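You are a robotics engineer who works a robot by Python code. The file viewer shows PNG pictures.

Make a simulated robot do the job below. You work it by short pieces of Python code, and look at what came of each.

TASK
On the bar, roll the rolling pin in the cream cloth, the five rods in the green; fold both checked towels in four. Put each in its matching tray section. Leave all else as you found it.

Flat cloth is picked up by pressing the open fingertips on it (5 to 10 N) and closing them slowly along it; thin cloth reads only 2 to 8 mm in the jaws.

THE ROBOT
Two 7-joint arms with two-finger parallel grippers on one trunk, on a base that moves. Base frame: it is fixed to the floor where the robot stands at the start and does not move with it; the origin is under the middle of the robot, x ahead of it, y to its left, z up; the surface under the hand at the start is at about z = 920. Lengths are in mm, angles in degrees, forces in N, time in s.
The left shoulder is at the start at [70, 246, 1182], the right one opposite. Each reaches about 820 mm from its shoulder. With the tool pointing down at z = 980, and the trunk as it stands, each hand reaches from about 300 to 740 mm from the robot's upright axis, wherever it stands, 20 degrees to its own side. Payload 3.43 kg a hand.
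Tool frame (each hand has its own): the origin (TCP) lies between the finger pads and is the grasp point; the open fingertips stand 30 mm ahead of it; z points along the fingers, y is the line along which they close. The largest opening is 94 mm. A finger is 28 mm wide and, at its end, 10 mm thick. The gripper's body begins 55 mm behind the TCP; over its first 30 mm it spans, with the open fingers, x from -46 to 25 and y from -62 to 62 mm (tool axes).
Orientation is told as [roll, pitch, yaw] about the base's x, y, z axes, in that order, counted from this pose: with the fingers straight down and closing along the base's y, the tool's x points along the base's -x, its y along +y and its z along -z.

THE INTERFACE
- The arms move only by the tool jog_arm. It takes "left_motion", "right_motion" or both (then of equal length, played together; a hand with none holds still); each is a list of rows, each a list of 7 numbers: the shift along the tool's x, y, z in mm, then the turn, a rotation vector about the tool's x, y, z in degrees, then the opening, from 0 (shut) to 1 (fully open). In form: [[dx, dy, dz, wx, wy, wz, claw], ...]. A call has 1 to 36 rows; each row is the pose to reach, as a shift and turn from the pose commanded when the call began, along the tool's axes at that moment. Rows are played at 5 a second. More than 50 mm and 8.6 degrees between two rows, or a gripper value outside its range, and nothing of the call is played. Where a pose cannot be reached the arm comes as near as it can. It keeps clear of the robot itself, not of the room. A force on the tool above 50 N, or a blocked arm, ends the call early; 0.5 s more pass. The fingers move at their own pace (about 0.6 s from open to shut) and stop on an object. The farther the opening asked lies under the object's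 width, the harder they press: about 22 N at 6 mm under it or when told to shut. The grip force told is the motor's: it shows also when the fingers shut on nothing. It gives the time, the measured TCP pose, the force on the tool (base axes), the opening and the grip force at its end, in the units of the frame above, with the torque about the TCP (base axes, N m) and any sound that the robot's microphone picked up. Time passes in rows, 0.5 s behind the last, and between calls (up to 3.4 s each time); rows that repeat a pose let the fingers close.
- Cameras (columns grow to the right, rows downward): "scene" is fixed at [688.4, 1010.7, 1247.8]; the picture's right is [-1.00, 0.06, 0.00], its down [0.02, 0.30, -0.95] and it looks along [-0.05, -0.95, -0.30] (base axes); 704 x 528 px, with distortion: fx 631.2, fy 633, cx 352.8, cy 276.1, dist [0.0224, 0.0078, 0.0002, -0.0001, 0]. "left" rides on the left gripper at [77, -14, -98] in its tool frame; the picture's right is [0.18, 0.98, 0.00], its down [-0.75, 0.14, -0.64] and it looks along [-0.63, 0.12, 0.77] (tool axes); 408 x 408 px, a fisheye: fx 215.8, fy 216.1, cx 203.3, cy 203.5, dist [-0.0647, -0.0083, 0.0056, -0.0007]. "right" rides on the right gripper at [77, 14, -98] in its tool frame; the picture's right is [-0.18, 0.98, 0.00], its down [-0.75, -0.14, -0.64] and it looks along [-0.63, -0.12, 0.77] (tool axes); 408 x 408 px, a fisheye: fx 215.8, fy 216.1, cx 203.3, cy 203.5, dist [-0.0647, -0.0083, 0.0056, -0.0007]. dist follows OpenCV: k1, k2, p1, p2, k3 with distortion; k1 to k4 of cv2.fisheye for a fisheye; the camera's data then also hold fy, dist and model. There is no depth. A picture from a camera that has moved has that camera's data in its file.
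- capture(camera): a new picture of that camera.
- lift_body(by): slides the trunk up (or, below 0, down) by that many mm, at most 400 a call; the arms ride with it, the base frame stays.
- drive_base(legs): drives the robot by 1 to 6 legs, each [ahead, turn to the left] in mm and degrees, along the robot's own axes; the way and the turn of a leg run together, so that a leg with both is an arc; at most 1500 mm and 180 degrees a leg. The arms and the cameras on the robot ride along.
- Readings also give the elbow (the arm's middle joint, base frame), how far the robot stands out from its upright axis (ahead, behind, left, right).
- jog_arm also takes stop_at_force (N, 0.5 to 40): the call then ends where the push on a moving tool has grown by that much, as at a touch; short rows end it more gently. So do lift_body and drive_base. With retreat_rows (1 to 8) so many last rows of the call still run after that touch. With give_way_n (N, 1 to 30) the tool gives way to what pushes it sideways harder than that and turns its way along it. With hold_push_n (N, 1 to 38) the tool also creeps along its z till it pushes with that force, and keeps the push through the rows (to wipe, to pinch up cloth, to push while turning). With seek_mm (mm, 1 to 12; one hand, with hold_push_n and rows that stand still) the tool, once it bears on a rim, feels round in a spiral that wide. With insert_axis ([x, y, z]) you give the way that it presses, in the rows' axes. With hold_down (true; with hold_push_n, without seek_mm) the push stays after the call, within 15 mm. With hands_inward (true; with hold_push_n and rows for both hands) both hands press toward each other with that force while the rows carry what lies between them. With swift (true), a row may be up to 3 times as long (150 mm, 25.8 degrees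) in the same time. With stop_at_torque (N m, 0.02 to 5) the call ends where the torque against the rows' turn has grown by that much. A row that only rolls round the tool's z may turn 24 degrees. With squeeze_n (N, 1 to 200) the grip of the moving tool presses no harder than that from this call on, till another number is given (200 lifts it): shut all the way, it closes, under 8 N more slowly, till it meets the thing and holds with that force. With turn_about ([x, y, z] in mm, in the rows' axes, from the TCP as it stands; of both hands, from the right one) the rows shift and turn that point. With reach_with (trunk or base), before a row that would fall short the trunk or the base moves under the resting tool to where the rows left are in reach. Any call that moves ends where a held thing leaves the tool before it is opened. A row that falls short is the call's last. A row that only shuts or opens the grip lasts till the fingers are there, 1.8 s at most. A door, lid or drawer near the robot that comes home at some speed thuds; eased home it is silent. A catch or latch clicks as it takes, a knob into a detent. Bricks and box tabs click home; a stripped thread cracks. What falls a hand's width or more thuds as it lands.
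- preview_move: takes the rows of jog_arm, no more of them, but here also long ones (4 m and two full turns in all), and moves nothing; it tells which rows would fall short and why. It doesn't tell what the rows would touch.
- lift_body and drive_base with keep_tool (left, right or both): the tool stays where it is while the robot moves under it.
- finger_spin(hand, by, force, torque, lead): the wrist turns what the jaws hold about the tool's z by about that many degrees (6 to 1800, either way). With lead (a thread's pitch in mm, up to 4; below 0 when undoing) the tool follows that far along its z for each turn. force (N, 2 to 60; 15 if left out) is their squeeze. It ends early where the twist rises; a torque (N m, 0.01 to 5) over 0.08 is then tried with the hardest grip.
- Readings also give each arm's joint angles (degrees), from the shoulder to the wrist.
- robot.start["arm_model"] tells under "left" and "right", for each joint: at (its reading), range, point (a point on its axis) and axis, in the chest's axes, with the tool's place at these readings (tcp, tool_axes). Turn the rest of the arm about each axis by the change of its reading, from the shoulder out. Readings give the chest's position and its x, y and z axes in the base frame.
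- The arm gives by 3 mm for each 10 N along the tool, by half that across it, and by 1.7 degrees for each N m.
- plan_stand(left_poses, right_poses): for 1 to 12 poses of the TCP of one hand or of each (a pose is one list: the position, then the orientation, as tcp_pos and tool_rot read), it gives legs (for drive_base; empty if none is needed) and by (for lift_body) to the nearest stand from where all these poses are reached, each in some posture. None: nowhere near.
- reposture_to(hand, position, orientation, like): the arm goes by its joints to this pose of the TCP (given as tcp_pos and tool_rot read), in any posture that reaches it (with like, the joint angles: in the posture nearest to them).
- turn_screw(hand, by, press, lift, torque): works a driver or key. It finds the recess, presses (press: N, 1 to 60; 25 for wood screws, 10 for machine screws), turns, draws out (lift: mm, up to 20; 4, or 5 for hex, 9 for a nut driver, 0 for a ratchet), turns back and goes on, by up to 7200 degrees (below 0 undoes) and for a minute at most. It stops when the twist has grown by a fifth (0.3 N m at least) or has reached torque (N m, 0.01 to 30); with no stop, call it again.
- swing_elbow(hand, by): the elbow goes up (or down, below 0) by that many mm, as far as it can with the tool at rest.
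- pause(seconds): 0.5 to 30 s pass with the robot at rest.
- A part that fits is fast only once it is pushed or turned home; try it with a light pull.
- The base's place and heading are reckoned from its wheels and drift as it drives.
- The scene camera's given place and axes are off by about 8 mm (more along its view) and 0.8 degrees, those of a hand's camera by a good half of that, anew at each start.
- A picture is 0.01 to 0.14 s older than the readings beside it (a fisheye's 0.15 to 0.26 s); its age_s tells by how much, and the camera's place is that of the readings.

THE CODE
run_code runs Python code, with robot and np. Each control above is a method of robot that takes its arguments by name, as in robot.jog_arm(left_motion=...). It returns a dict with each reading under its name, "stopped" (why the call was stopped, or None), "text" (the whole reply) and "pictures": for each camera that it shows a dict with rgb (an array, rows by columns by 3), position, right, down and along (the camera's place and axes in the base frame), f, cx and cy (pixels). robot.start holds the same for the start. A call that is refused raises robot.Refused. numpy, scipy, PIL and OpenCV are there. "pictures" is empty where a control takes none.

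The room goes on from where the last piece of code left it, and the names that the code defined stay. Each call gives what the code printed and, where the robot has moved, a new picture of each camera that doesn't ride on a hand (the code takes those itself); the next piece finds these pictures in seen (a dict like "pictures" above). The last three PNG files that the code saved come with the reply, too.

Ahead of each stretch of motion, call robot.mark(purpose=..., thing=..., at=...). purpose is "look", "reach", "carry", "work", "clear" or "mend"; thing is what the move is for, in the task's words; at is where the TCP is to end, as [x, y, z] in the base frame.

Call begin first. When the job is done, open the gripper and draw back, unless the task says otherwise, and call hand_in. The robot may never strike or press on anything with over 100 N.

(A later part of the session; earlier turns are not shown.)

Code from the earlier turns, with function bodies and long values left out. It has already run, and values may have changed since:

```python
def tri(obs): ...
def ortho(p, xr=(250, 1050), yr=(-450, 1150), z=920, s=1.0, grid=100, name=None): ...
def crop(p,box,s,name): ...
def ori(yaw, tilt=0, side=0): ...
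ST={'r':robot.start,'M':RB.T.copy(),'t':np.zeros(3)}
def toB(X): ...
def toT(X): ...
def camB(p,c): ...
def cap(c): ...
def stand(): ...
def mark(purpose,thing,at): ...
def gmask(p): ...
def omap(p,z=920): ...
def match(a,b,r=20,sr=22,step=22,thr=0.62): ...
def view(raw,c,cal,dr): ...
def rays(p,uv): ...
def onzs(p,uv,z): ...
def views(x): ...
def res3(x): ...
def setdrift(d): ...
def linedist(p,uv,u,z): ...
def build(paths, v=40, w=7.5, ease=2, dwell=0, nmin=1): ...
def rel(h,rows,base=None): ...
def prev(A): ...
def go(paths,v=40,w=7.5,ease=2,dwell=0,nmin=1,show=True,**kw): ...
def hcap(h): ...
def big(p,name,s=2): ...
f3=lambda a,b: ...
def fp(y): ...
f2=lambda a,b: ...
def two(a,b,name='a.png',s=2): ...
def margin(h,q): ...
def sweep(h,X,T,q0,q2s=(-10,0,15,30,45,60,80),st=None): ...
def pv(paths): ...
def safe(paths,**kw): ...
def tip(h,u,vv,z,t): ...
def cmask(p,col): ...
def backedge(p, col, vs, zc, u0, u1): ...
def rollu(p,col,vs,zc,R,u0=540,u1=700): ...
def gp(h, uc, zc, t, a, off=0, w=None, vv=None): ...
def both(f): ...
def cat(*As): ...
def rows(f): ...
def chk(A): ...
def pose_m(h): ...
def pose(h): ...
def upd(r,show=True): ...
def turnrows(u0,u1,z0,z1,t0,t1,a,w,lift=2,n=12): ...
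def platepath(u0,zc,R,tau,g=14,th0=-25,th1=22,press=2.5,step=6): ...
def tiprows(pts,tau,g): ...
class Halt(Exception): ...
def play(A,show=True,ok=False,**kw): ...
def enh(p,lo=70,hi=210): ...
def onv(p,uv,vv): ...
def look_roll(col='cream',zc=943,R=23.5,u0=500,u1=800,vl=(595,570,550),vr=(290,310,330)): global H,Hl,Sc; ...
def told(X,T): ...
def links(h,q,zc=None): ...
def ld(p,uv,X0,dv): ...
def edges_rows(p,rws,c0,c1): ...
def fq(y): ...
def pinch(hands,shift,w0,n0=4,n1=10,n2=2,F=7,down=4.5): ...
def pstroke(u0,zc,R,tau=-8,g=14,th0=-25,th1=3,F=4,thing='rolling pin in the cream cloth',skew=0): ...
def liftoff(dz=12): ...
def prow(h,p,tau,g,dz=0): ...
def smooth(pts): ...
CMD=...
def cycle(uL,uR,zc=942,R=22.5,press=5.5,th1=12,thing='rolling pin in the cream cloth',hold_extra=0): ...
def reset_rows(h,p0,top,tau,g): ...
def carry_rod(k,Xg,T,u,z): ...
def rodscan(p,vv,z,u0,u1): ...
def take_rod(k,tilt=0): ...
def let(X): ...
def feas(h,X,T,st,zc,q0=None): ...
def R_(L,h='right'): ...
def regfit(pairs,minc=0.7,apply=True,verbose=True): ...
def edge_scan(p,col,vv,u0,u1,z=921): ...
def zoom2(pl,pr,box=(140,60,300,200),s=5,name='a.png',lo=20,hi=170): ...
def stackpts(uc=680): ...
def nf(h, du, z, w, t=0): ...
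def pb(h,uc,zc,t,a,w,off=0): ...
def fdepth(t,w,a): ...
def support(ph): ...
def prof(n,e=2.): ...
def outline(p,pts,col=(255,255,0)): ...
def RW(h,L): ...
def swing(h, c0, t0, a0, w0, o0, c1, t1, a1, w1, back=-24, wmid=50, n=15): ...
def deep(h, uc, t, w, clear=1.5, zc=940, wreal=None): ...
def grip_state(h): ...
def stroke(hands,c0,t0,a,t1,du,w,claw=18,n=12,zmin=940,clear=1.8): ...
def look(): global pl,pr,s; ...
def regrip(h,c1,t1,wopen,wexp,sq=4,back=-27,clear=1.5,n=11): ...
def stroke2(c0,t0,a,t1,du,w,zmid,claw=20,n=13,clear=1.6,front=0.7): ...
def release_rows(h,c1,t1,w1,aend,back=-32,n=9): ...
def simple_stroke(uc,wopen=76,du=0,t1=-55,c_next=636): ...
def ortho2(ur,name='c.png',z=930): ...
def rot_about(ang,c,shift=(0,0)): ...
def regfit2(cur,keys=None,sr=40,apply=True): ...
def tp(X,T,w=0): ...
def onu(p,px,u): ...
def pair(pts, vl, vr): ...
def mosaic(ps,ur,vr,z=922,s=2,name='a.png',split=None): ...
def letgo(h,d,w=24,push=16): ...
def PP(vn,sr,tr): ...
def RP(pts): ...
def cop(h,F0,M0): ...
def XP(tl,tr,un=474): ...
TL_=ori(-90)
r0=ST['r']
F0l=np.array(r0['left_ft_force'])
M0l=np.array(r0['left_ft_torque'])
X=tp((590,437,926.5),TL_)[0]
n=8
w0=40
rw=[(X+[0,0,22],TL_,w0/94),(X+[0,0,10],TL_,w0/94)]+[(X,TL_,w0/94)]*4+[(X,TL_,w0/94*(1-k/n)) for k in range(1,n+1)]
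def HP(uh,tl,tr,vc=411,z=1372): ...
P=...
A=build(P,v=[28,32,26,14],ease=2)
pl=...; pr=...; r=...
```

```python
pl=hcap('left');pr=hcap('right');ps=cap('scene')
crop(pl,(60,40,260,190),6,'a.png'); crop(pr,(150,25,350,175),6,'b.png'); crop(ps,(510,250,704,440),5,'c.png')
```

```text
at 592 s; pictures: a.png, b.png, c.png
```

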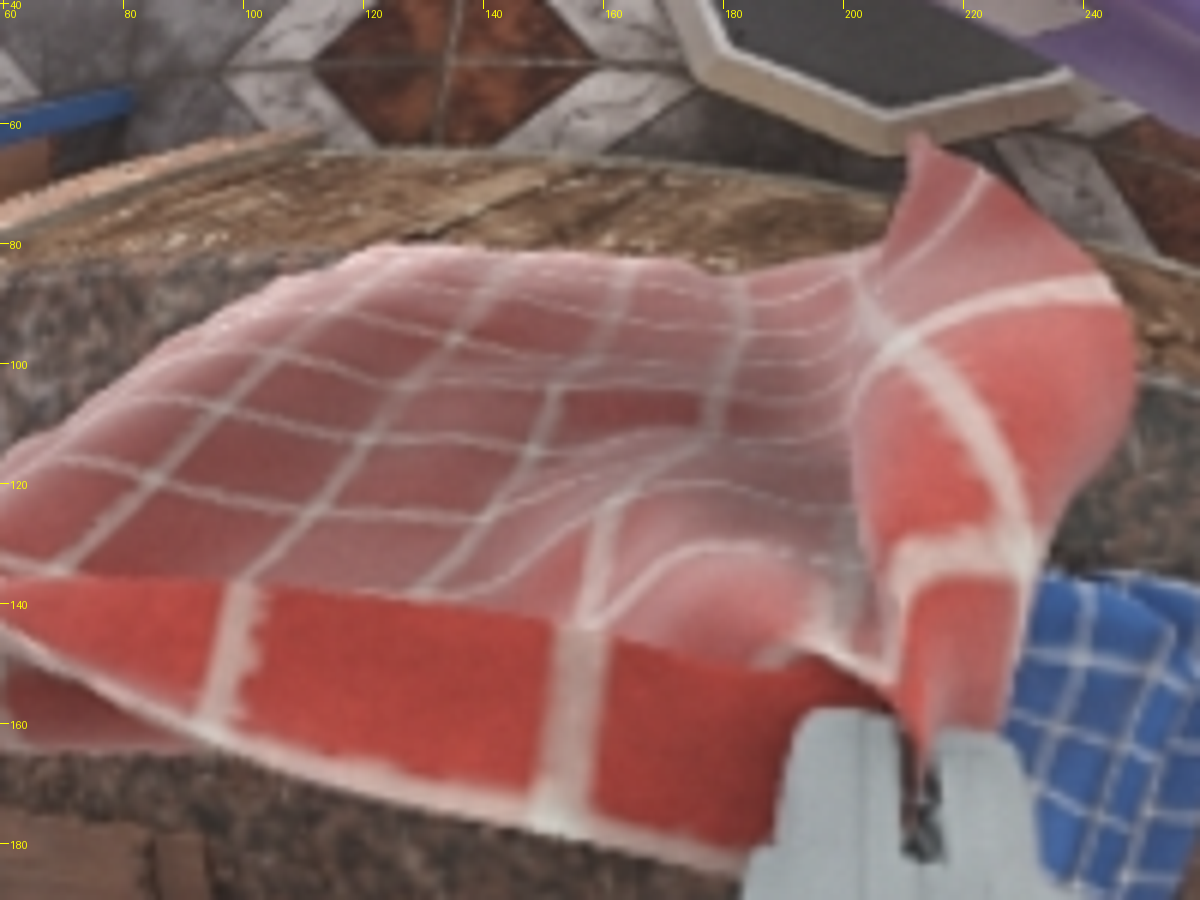

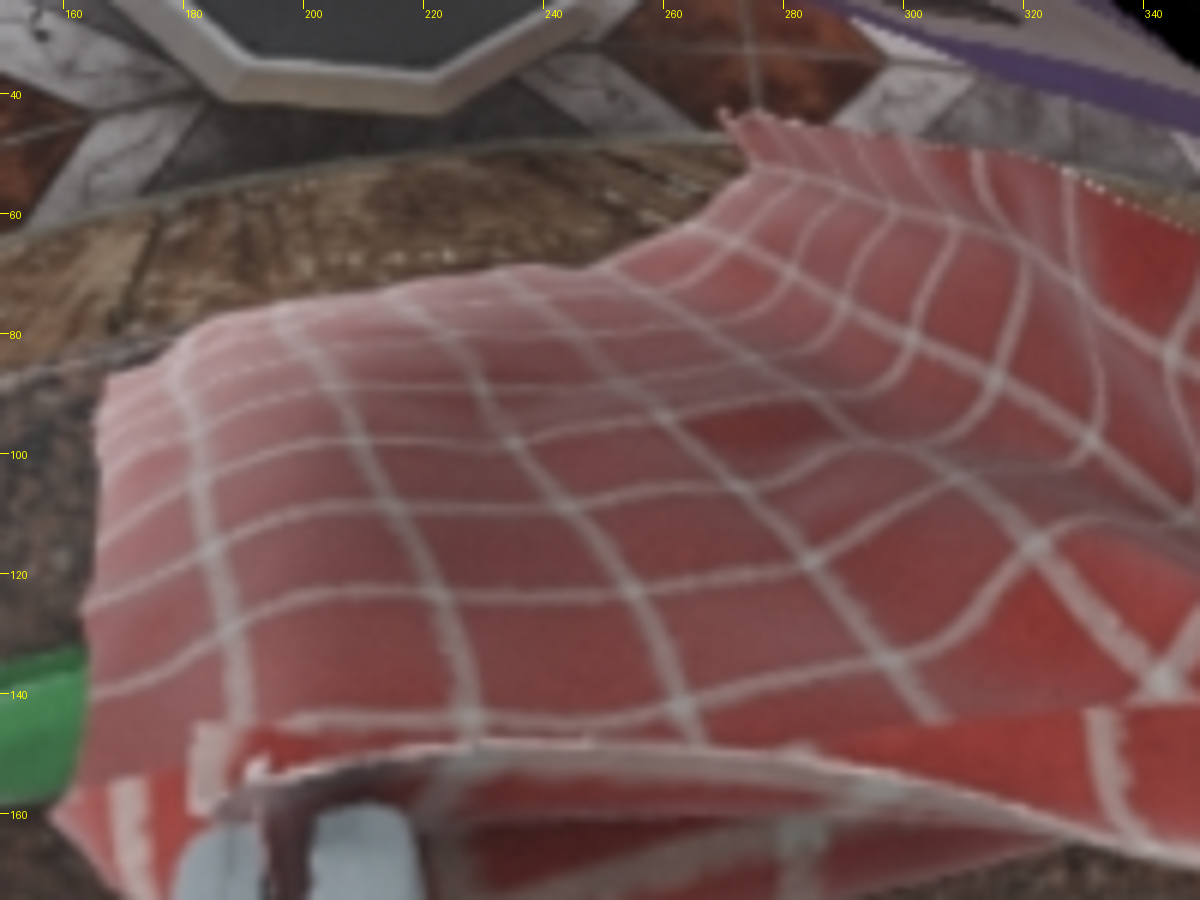

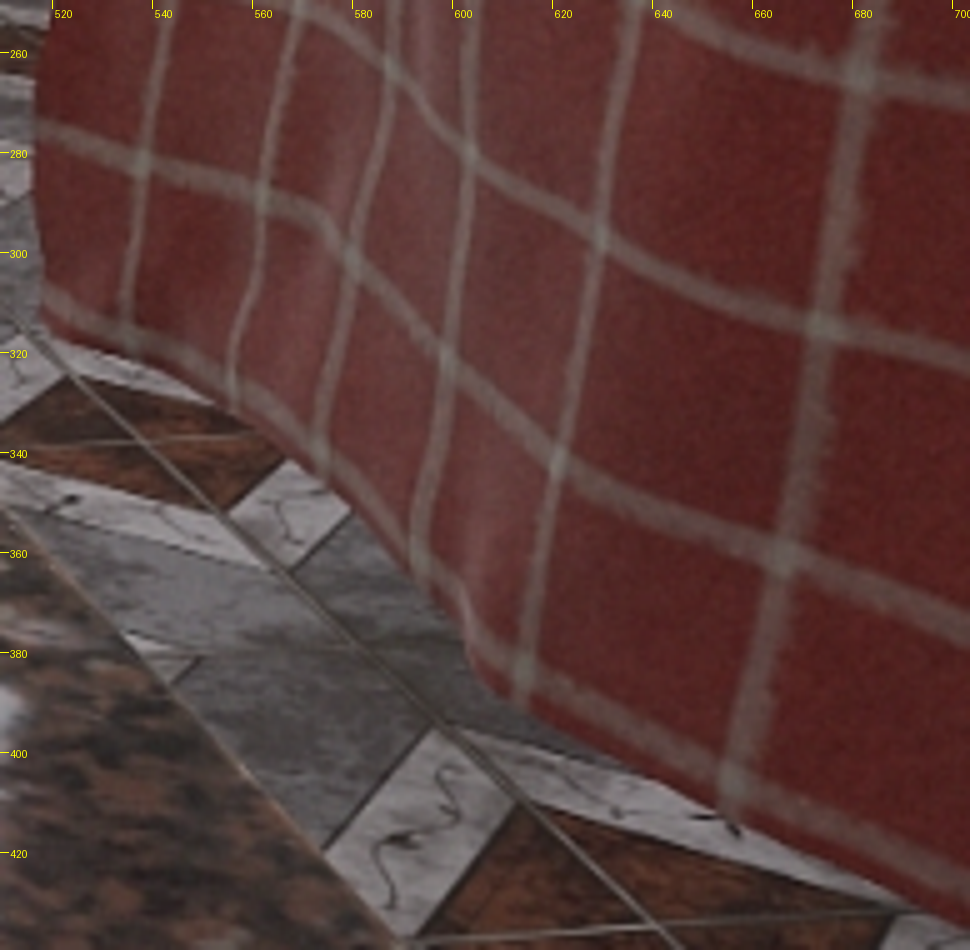

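```python
for a,b in [((167,87.5),(519,316)),((180,81),(535,321)),((196,75),(556,331)),((213,73),(574,344)),((232,70),(594,365)),((250,69),(614,390)),((264,61),(655,414))]:
    print(tri([(pr,*a),(ps,*b)]))
print(tri([(pr,269.5,43.5),(pl,212.5,62)]))
```

```text
(array([461.12, 243.91, 967.27]), [array([ 0.2, -0.5]), array([-1.2, -0.5])])
(array([452.68, 277.83, 972.22]), [array([-0.1,  0.3]), array([0.6, 0.2])])
(array([444.77, 318.01, 975.01]), [array([-0.1,  0.3]), array([0.7, 0.2])])
(array([445.06, 358.88, 976.9 ]), [array([ 0.1, -0.3]), array([-0.8, -0.3])])
(array([444.98, 404.87, 973.21]), [array([ 0., -0.]), array([-0., -0.])])
(array([447.82, 450.29, 968.56]), [array([-0. ,  0.1]), array([0.4, 0.1])])
(array([429.02, 489.59, 963.58]), [array([-0.3,  0.5]), array([2. , 0.4])])
(array([373.3 , 506.03, 977.52]), [array([ 0., -1.]), array([-0.4,  1. ])])
at 592 s; pictures: none, as the robot has not moved
```

```python
def DP(u0):
    pts=[(u0+4,1340,-1,-6),(u0,1262,0,-6),(470,1252,-4,-6),(530,1238,-12,-8),(595,1203,-22,-10),(685,1112,-32,-12)]
    return {'left':[tp((u,515,z+4),ori(0,tl),0) for u,z,tl,tr in pts],'right':[tp((u,307,z),ori(0,tr),0) for u,z,tl,tr in pts]}
for u0 in(410,416,422):
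    A=build(DP(u0),v=[14,20,14,17,20,24],ease=2); t=prev(A); print(u0,len(A['left']),t[:200])
    if t.strip()=='every row is in reach': break
if chk(A):
    mark('work','red checked towel',A['left'][-1][0])
    r=play(A,show=False); print(r['left_grip_width'],r['right_grip_width'],r['left_joint angles'],r['right_joint angles'])
    pl=hcap('left');pr=hcap('right'); two(pl,pr,'a.png')
    ps=cap('scene'); ortho(ps,(420,720),(200,600),z=921,s=3,grid=50,name='b.png')
```

```text
410 26 every row is in reach
   ['stops so far: 3, the hardest at 62 N']
2.8 4.0 [115.6, 55.9, 76.7, 131.4, -73.4, -103.3, 123.6] [112.7, 20.2, 77.4, 90.3, -49.6, -92.1, 80.0]
at 600 s; pictures: scene, a.png, b.png
```

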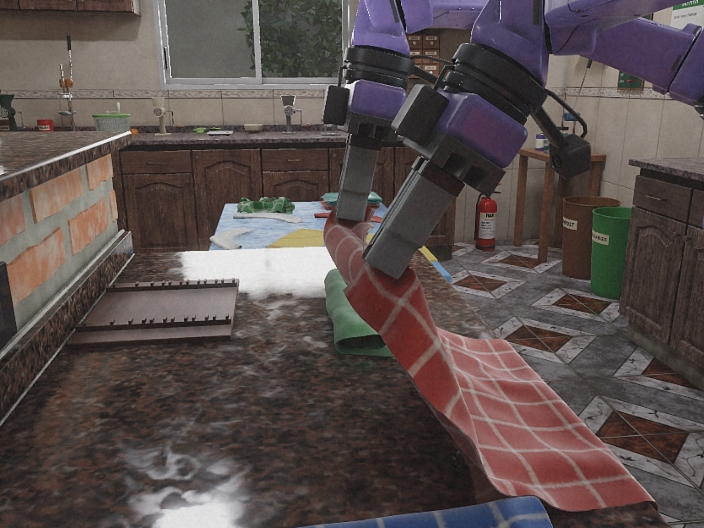

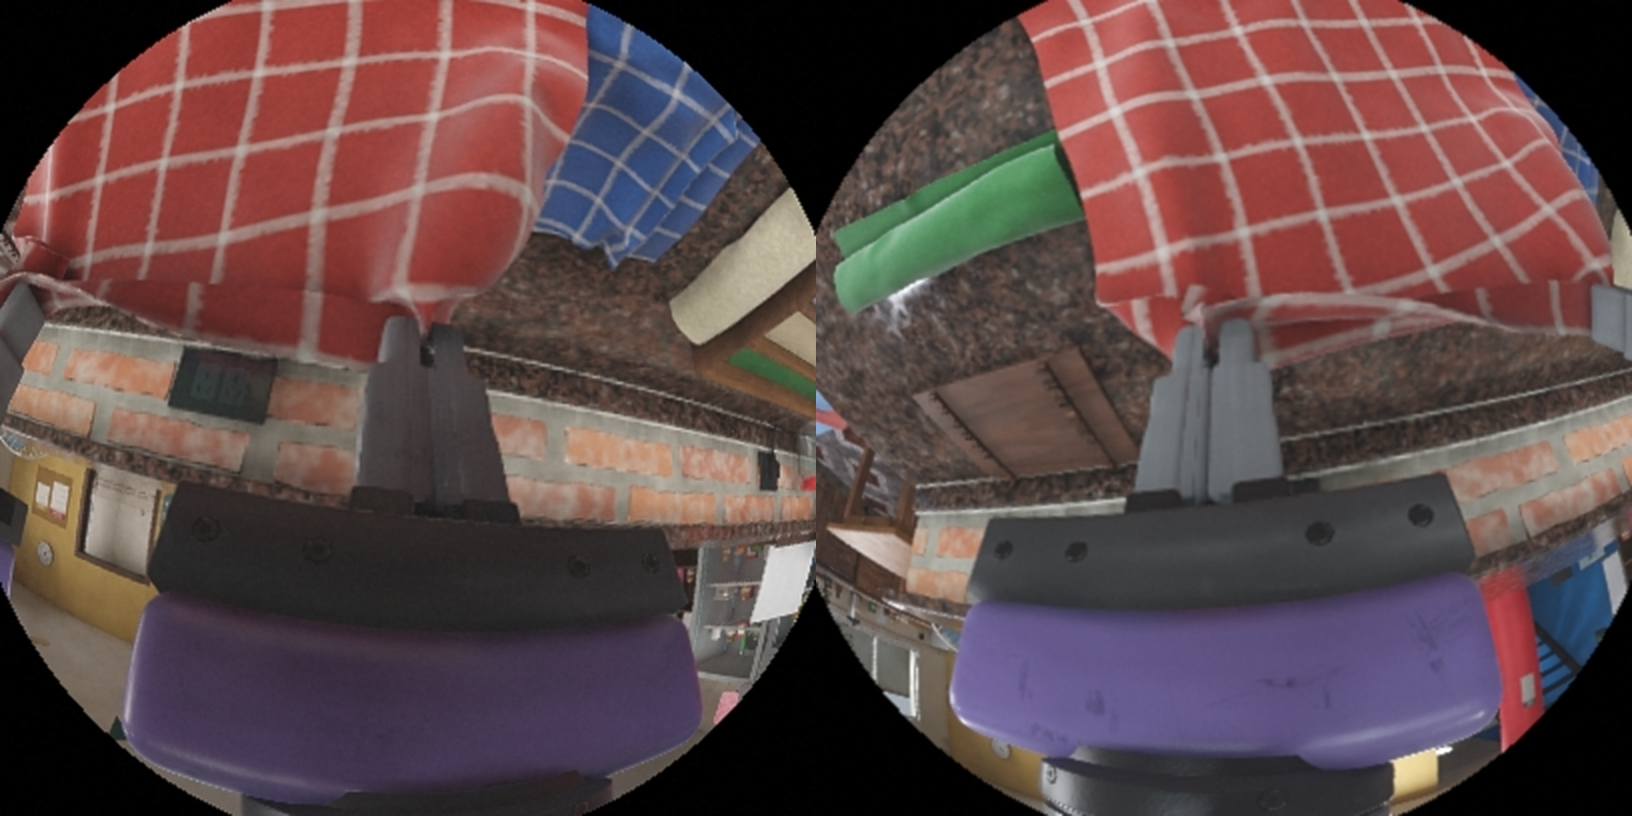

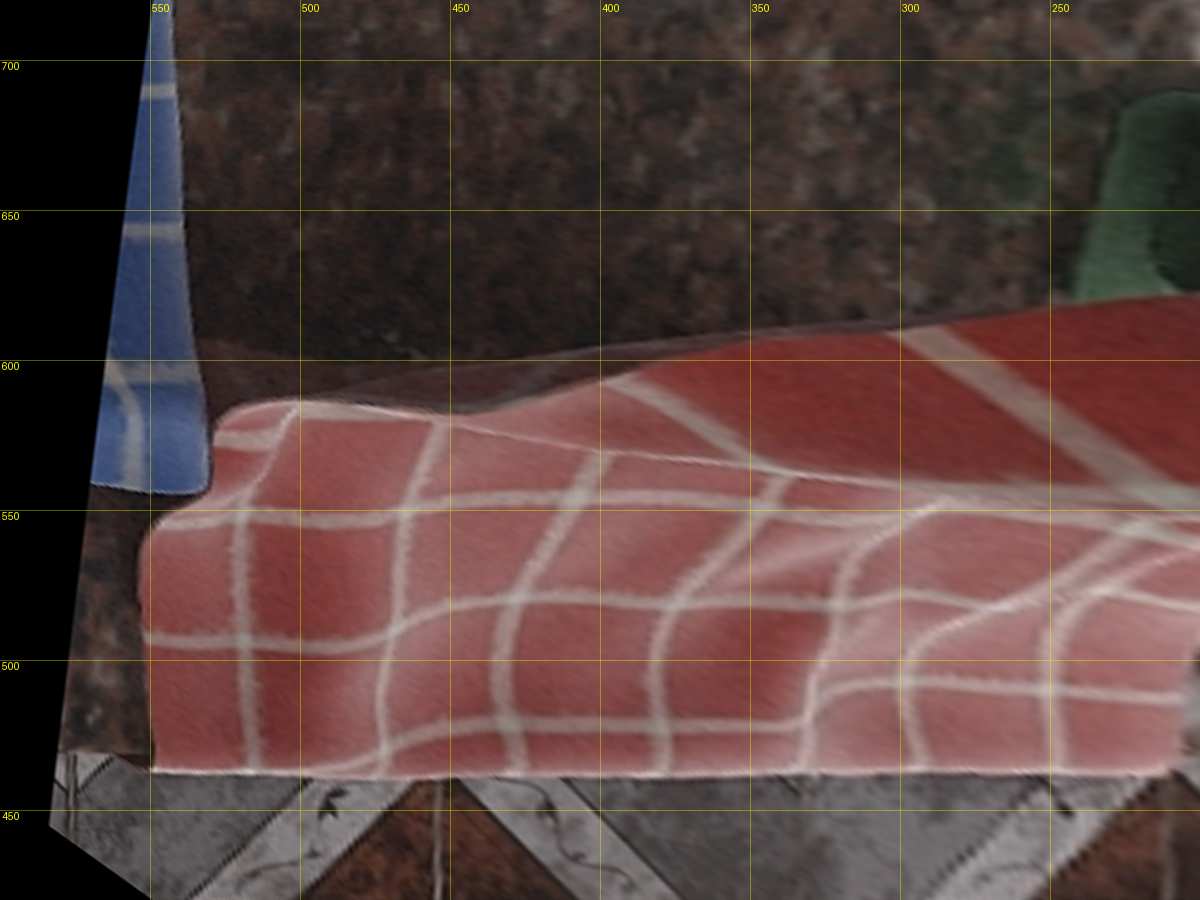

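```python
pl=hcap('left');pr=hcap('right');ps=cap('scene')
crop(pr,(90,0,290,190),6,'a.png'); crop(ps,(310,200,670,520),3,'b.png')
print(pr['position'])
for px in [(141,151),(140,136),(132,98),(122,69),(115,43),(107,20)]:
    print(px,[np.round(onv(pr,px,v)) for v in (215,230,245)])
```

```text
[ 576.97  325.6  1225.68]
(141, 151) [array([755., 215., 958.]), array([730., 230., 995.]), array([ 706.,  245., 1031.])]
(140, 136) [array([740., 215., 937.]), array([718., 230., 976.]), array([ 696.,  245., 1015.])]
(132, 98) [array([682., 215., 905.]), array([667., 230., 949.]), array([653., 245., 992.])]
(122, 69) [array([626., 215., 902.]), array([620., 230., 946.]), array([613., 245., 990.])]
(115, 43) [array([577., 215., 894.]), array([577., 230., 939.]), array([577., 245., 984.])]
(107, 20) [array([529., 215., 896.]), array([535., 230., 941.]), array([542., 245., 986.])]
at 600 s; pictures: a.png, b.png
```

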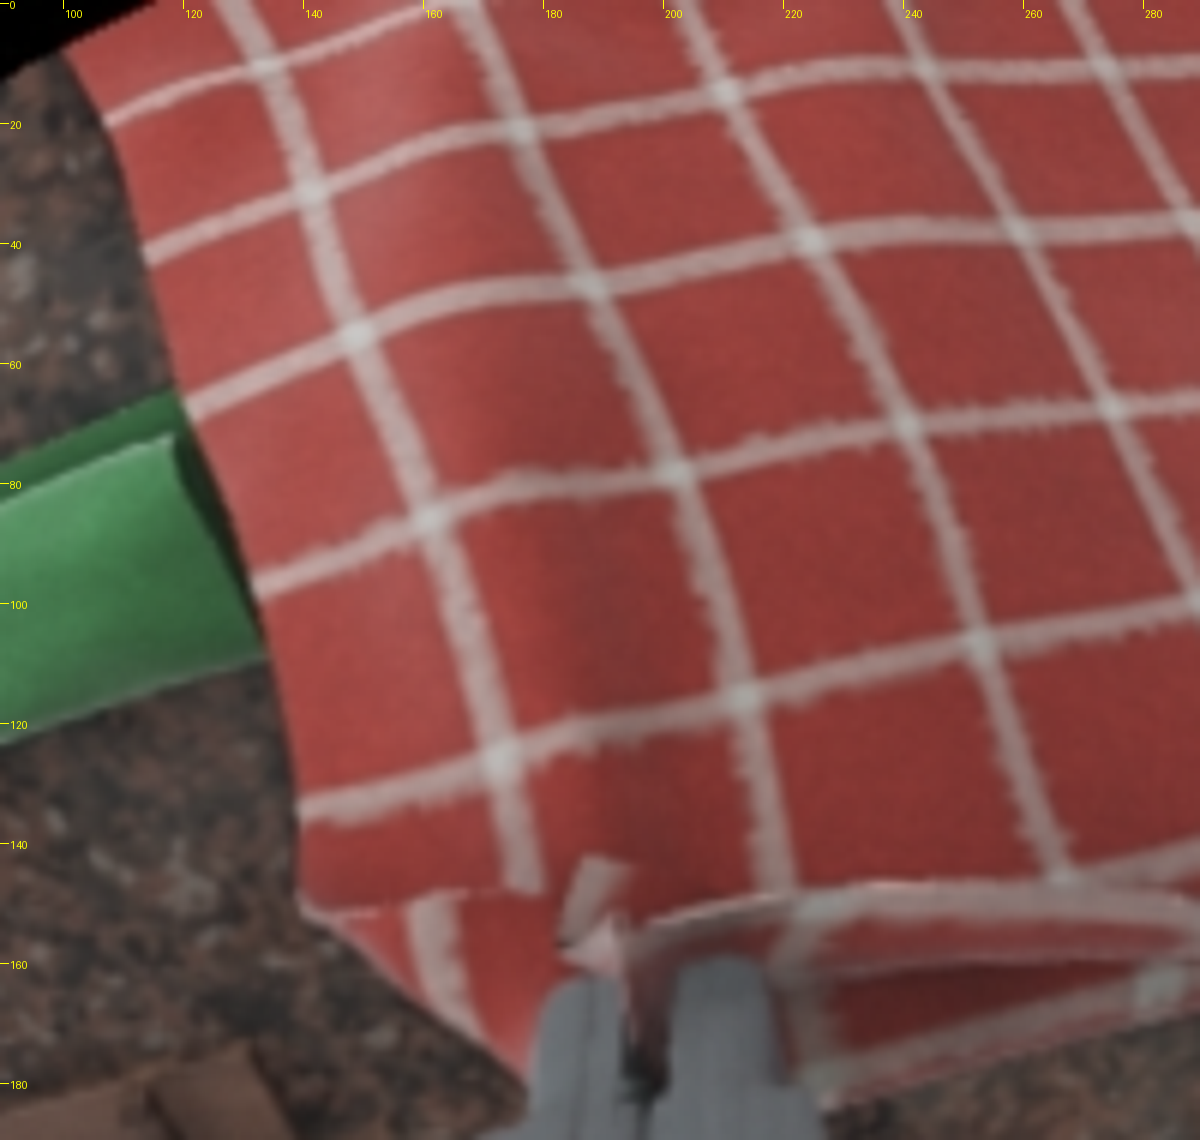

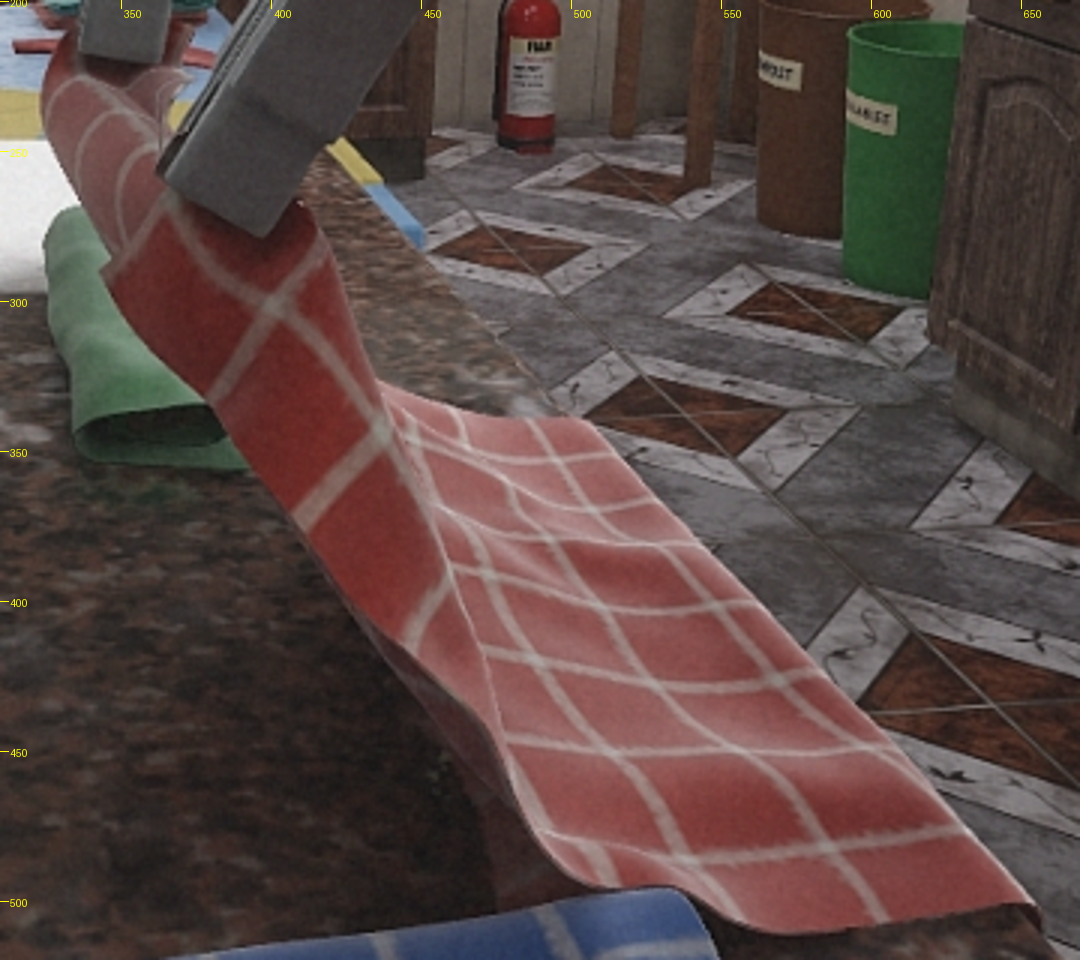

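```python
P={'left':[tp((750,552,1116),ori(0,-36),0)],'right':[tp((732,344,1112),ori(0,-16),0)]}
mark('work','red checked towel',P['left'][-1][0])
r=safe(P,v=14,ease=2,show=False); print(r['left_grip_width'],r['right_grip_width'])
pl=hcap('left');pr=hcap('right'); two(pl,pr,'a.png')
ps=cap('scene'); ortho(ps,(420,720),(200,600),z=921,s=3,grid=50,name='b.png')
```

```text
['stops so far: 3, the hardest at 62 N']
2.8 4.2
at 603 s; pictures: scene, a.png, b.png
```

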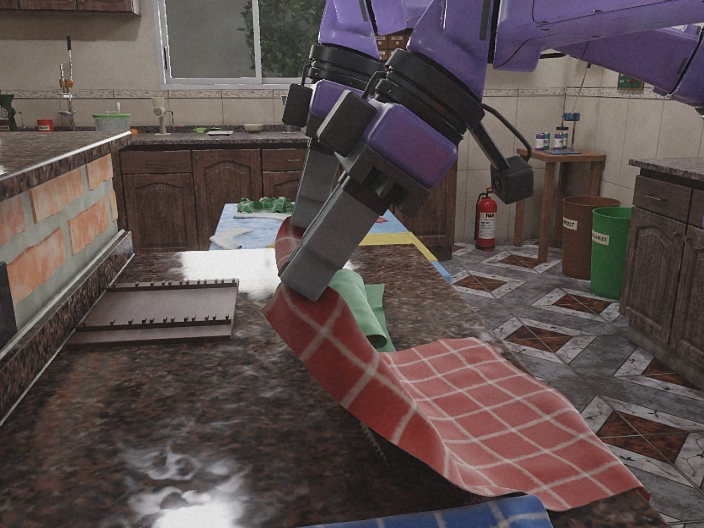

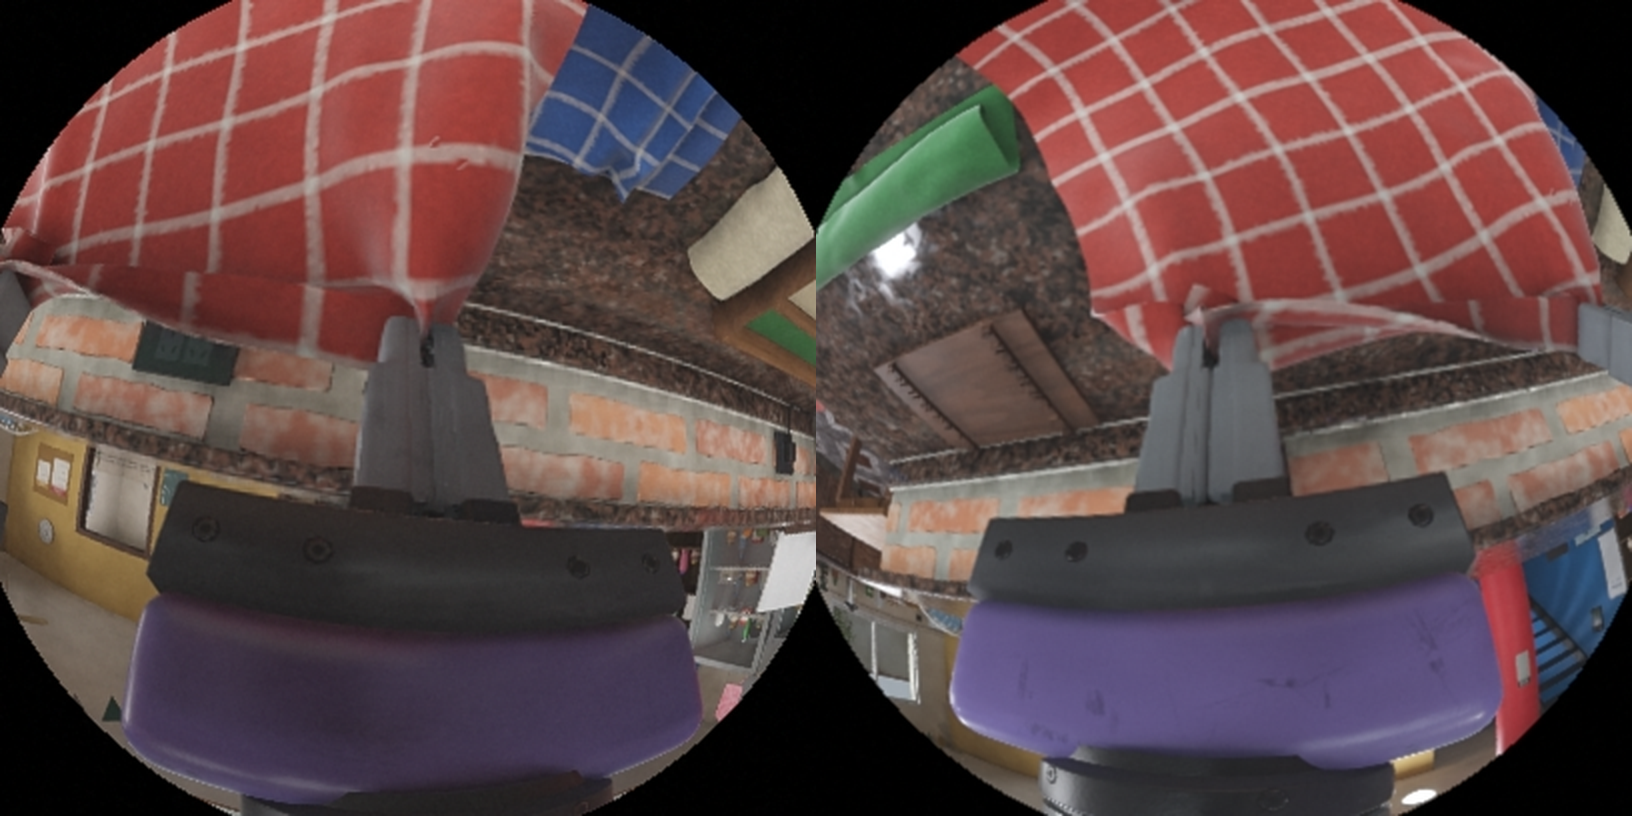

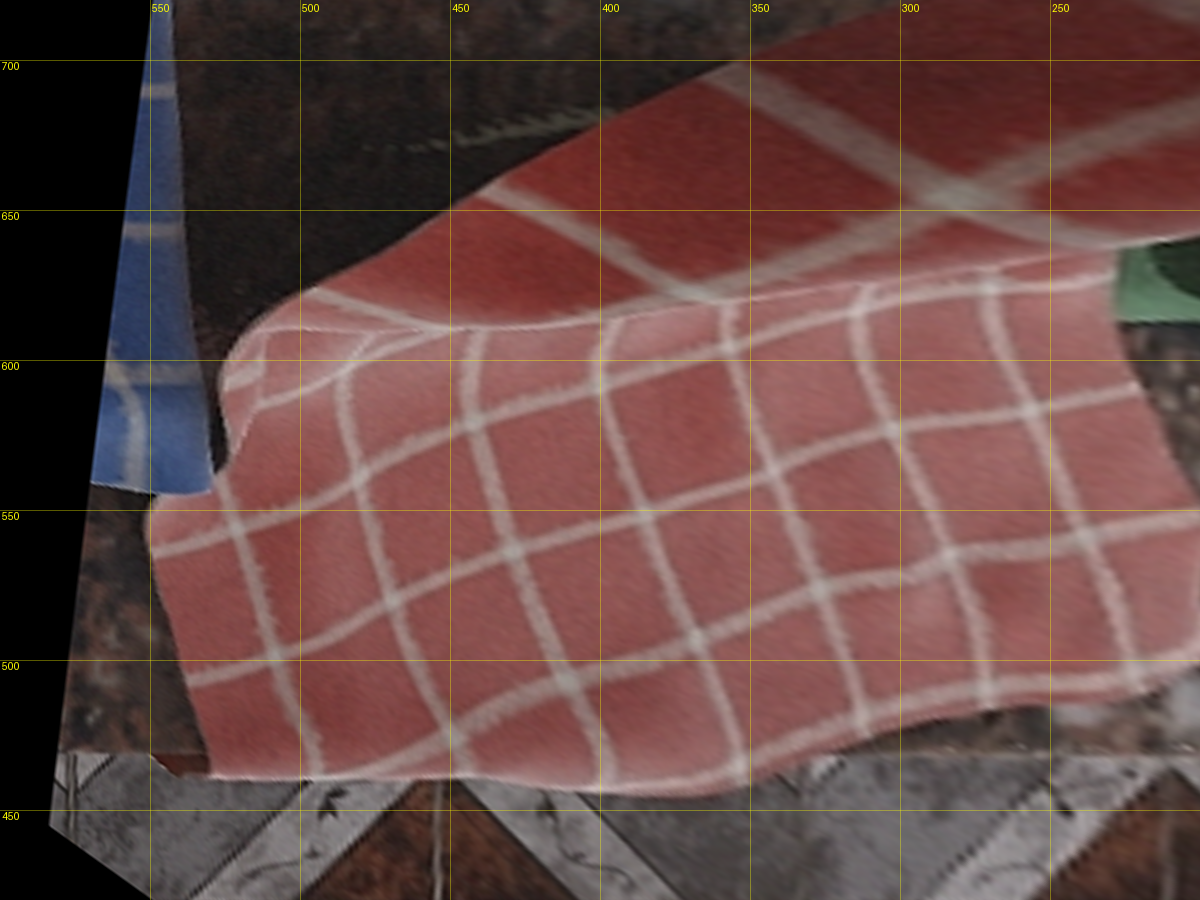

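```python
def DP2(u0,dv):
    pts=[(640,1250,-22,-12),(520,1335,-8,-8),(u0+14,1336,-1,-6),(u0,1305,0,-6),(u0,1253,0,-6),(470,1243,-4,-6),(530,1229,-12,-8),(595,1194,-22,-10),(682,1103,-32,-12)]
    return {'left':[tp((u,515+dv,z+14),ori(0,tl),0) for u,z,tl,tr in pts],'right':[tp((u,307+dv,z),ori(0,tr),0) for u,z,tl,tr in pts]}
for u0,dv in((410,35),(416,35),(416,25),(422,30)):
    A=build(DP2(u0,dv),v=[34,28,16,12,16,14,17,20,24],ease=2); t=prev(A); print(u0,dv,len(A['left']),t[:200])
    if t.strip()=='every row is in reach': break
```

```text
410 35 42 every row is in reach
at 603 s; pictures: scene
```

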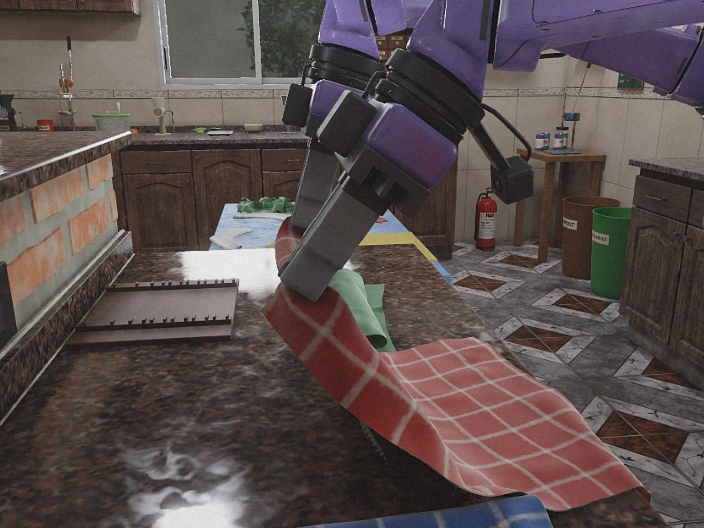

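```python
P=DP2(410,35); P1={h:P[h][:5] for h in P}; P2={h:P[h][5:] for h in P}
A=build(P1,v=[34,28,16,12,16],ease=2); print(len(A['left']))
if chk(A):
    mark('mend','red checked towel',A['left'][-1][0])
    r=play(A,show=False); print(r['left_grip_width'],r['right_grip_width'])
    pl=hcap('left');pr=hcap('right'); two(pl,pr,'a.png')
```

```text
25
   ['stops so far: 3, the hardest at 62 N']
2.8 4.4
at 608 s; pictures: scene, a.png
```

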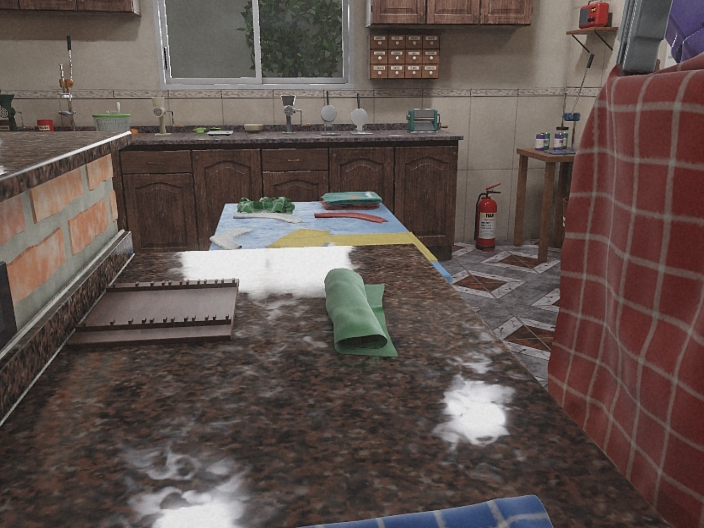

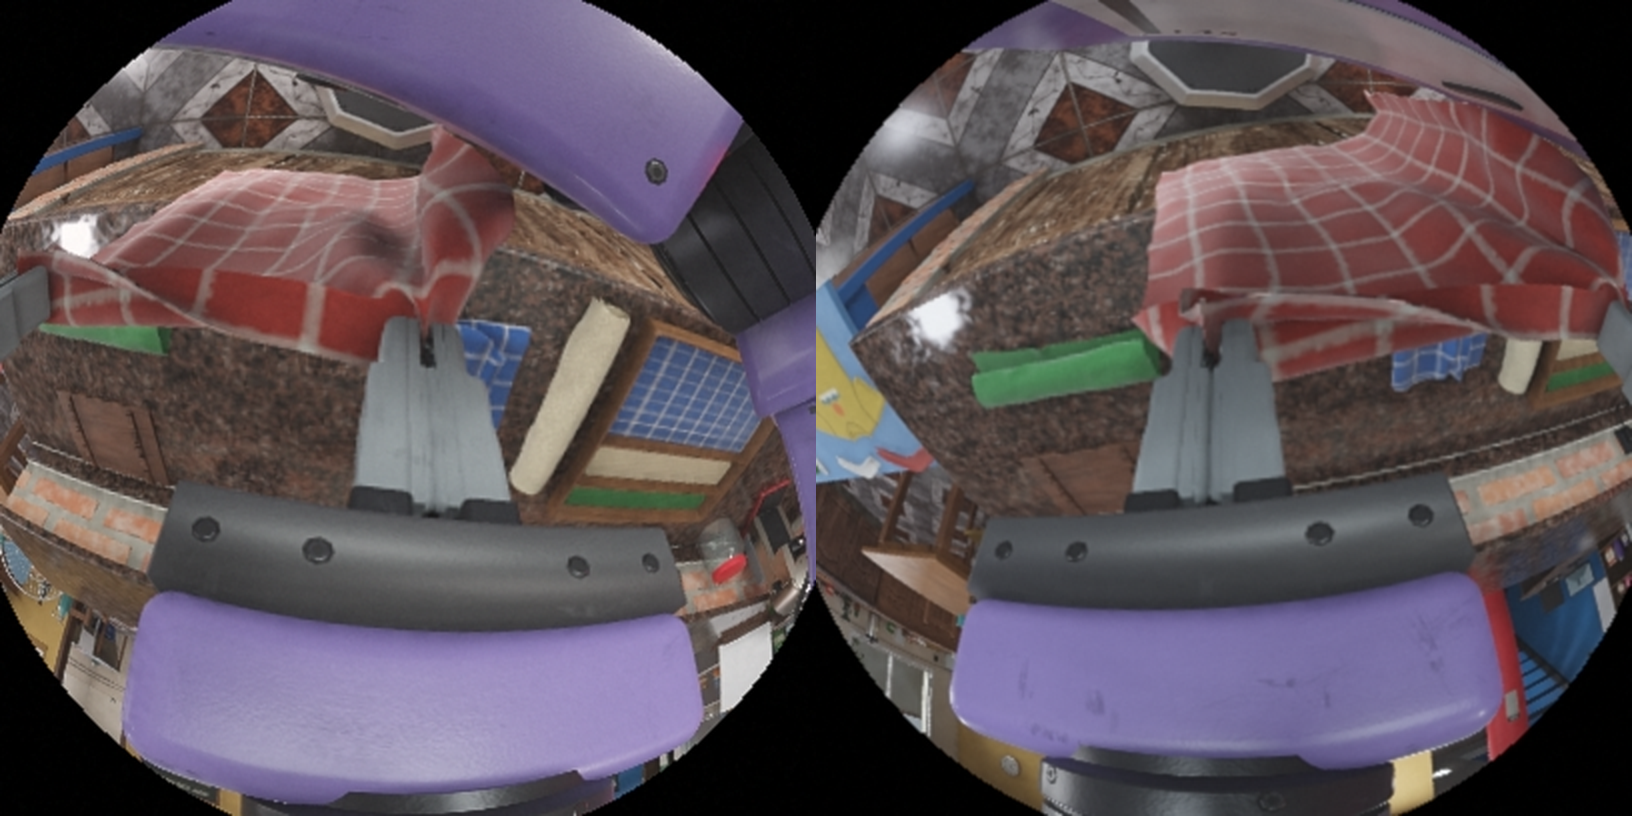

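```python
A=build(P2,v=[14,17,20,24],ease=2); print(len(A['left']))
if chk(A):
    mark('work','red checked towel',A['left'][-1][0])
    r=play(A,show=False); print(r['left_grip_width'],r['right_grip_width'])
    pl=hcap('left');pr=hcap('right'); two(pl,pr,'a.png')
    ps=cap('scene'); ortho(ps,(420,720),(200,600),z=921,s=3,grid=50,name='b.png')
```

```text
19
   ['stops so far: 3, the hardest at 62 N']
2.8 4.0
at 614 s; pictures: scene, a.png, b.png
```

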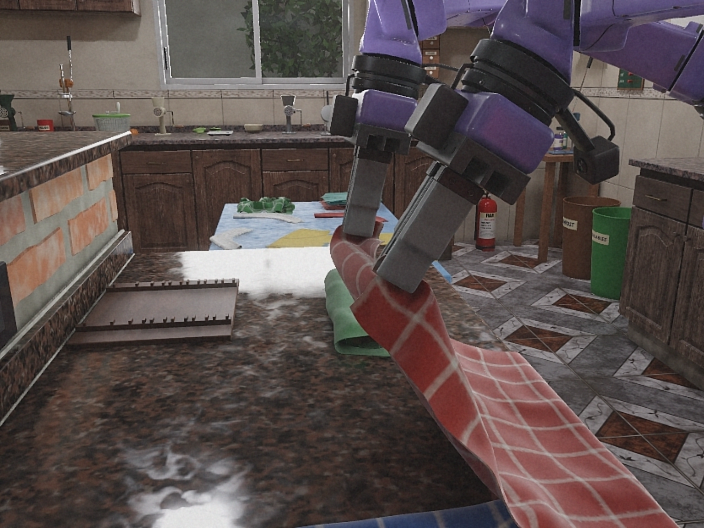

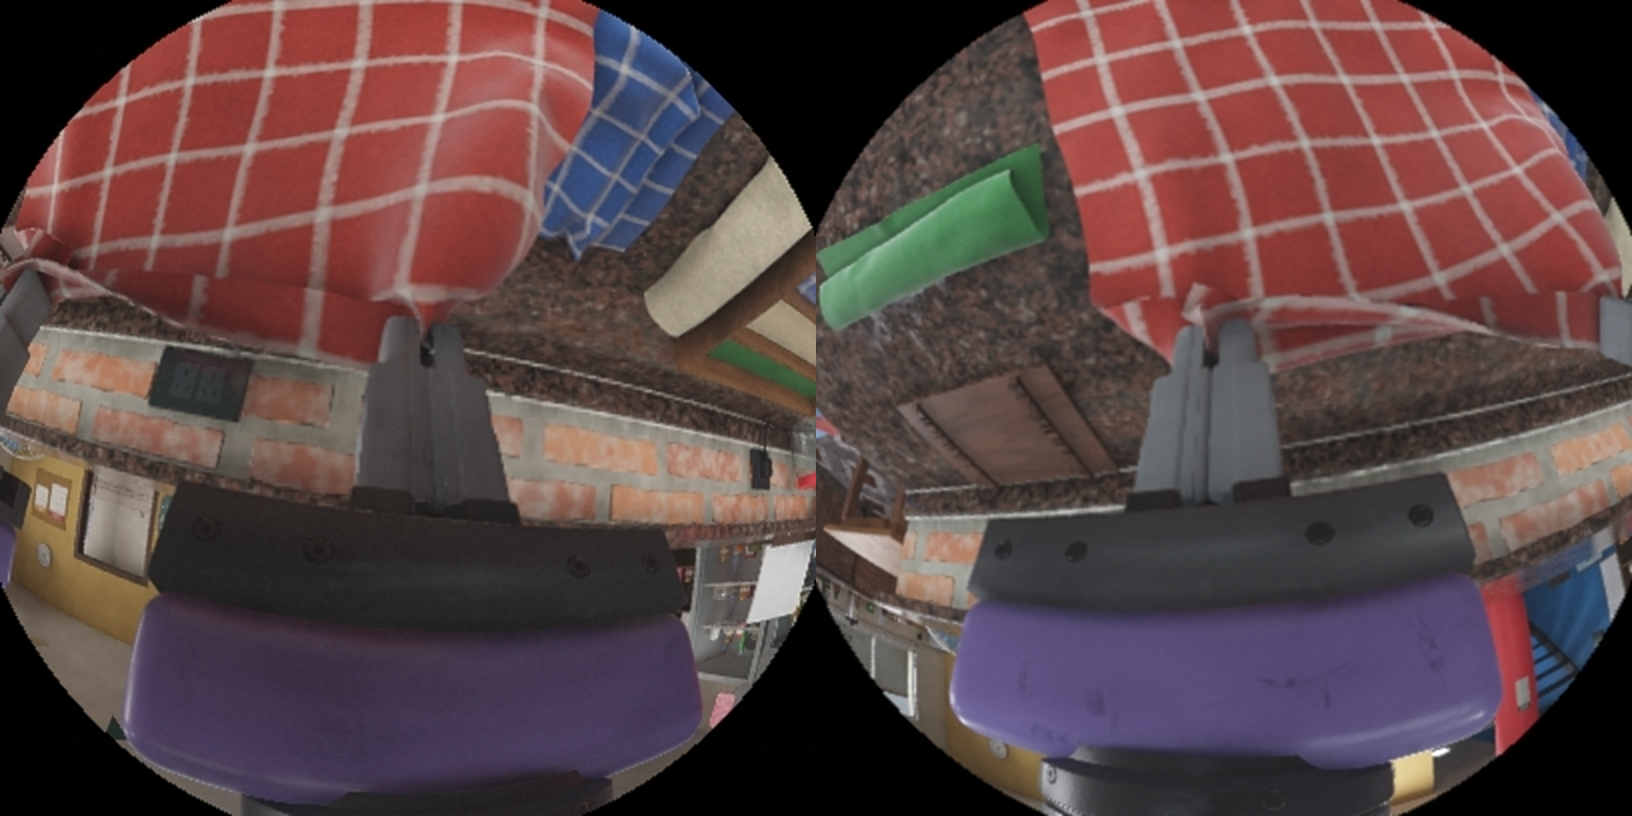

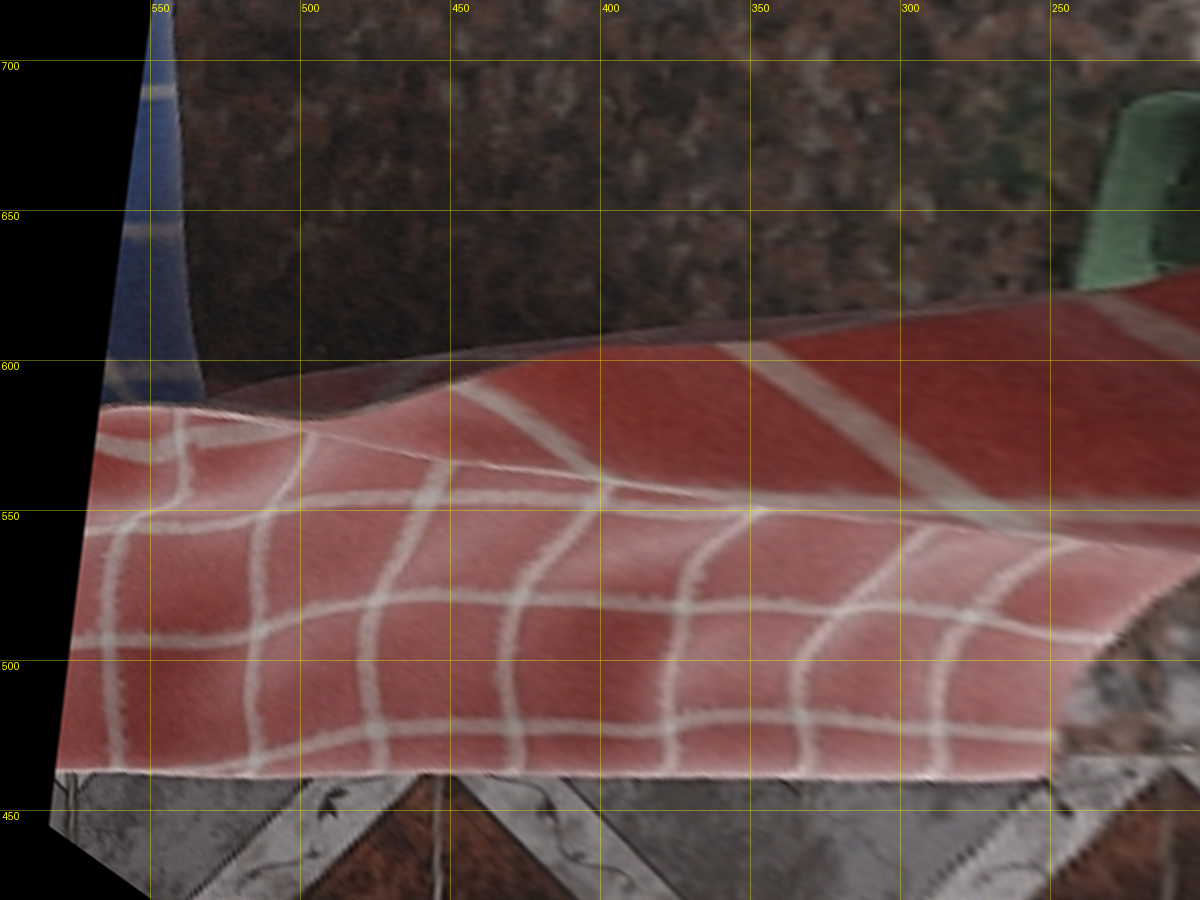

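```python
L=[((712,540,1050),-30),((672,530,1045),-22),((590,524,1038),-10),((515,522,1005),2),((478,522,972),6)]
R=[((710,332,1040),-14),((668,322,1040),-10),((580,316,1034),-5),((495,314,995),0),((452,314,952),0)]
P={'left':[tp(a,ori(0,t),0) for a,t in L],'right':[tp(a,ori(0,t),0) for a,t in R]}
A=build(P,v=[18,18,26,26,18],ease=2); print(len(A['left']))
if chk(A):
    mark('work','red checked towel',A['right'][-1][0])
    r=play(A,show=False); print(r['left_grip_width'],r['right_grip_width'],r['left_joint angles'])
    pl=hcap('left');pr=hcap('right'); two(pl,pr,'a.png')
    ps=cap('scene'); ortho(ps,(420,720),(200,600),z=923,s=3,grid=50,name='b.png')
```

```text
19
   ['stops so far: 3, the hardest at 62 N']
2.8 4.6 [96.2, 57.0, 72.9, 143.9, -64.2, -91.9, 129.4]
at 619 s; pictures: scene, a.png, b.png
```

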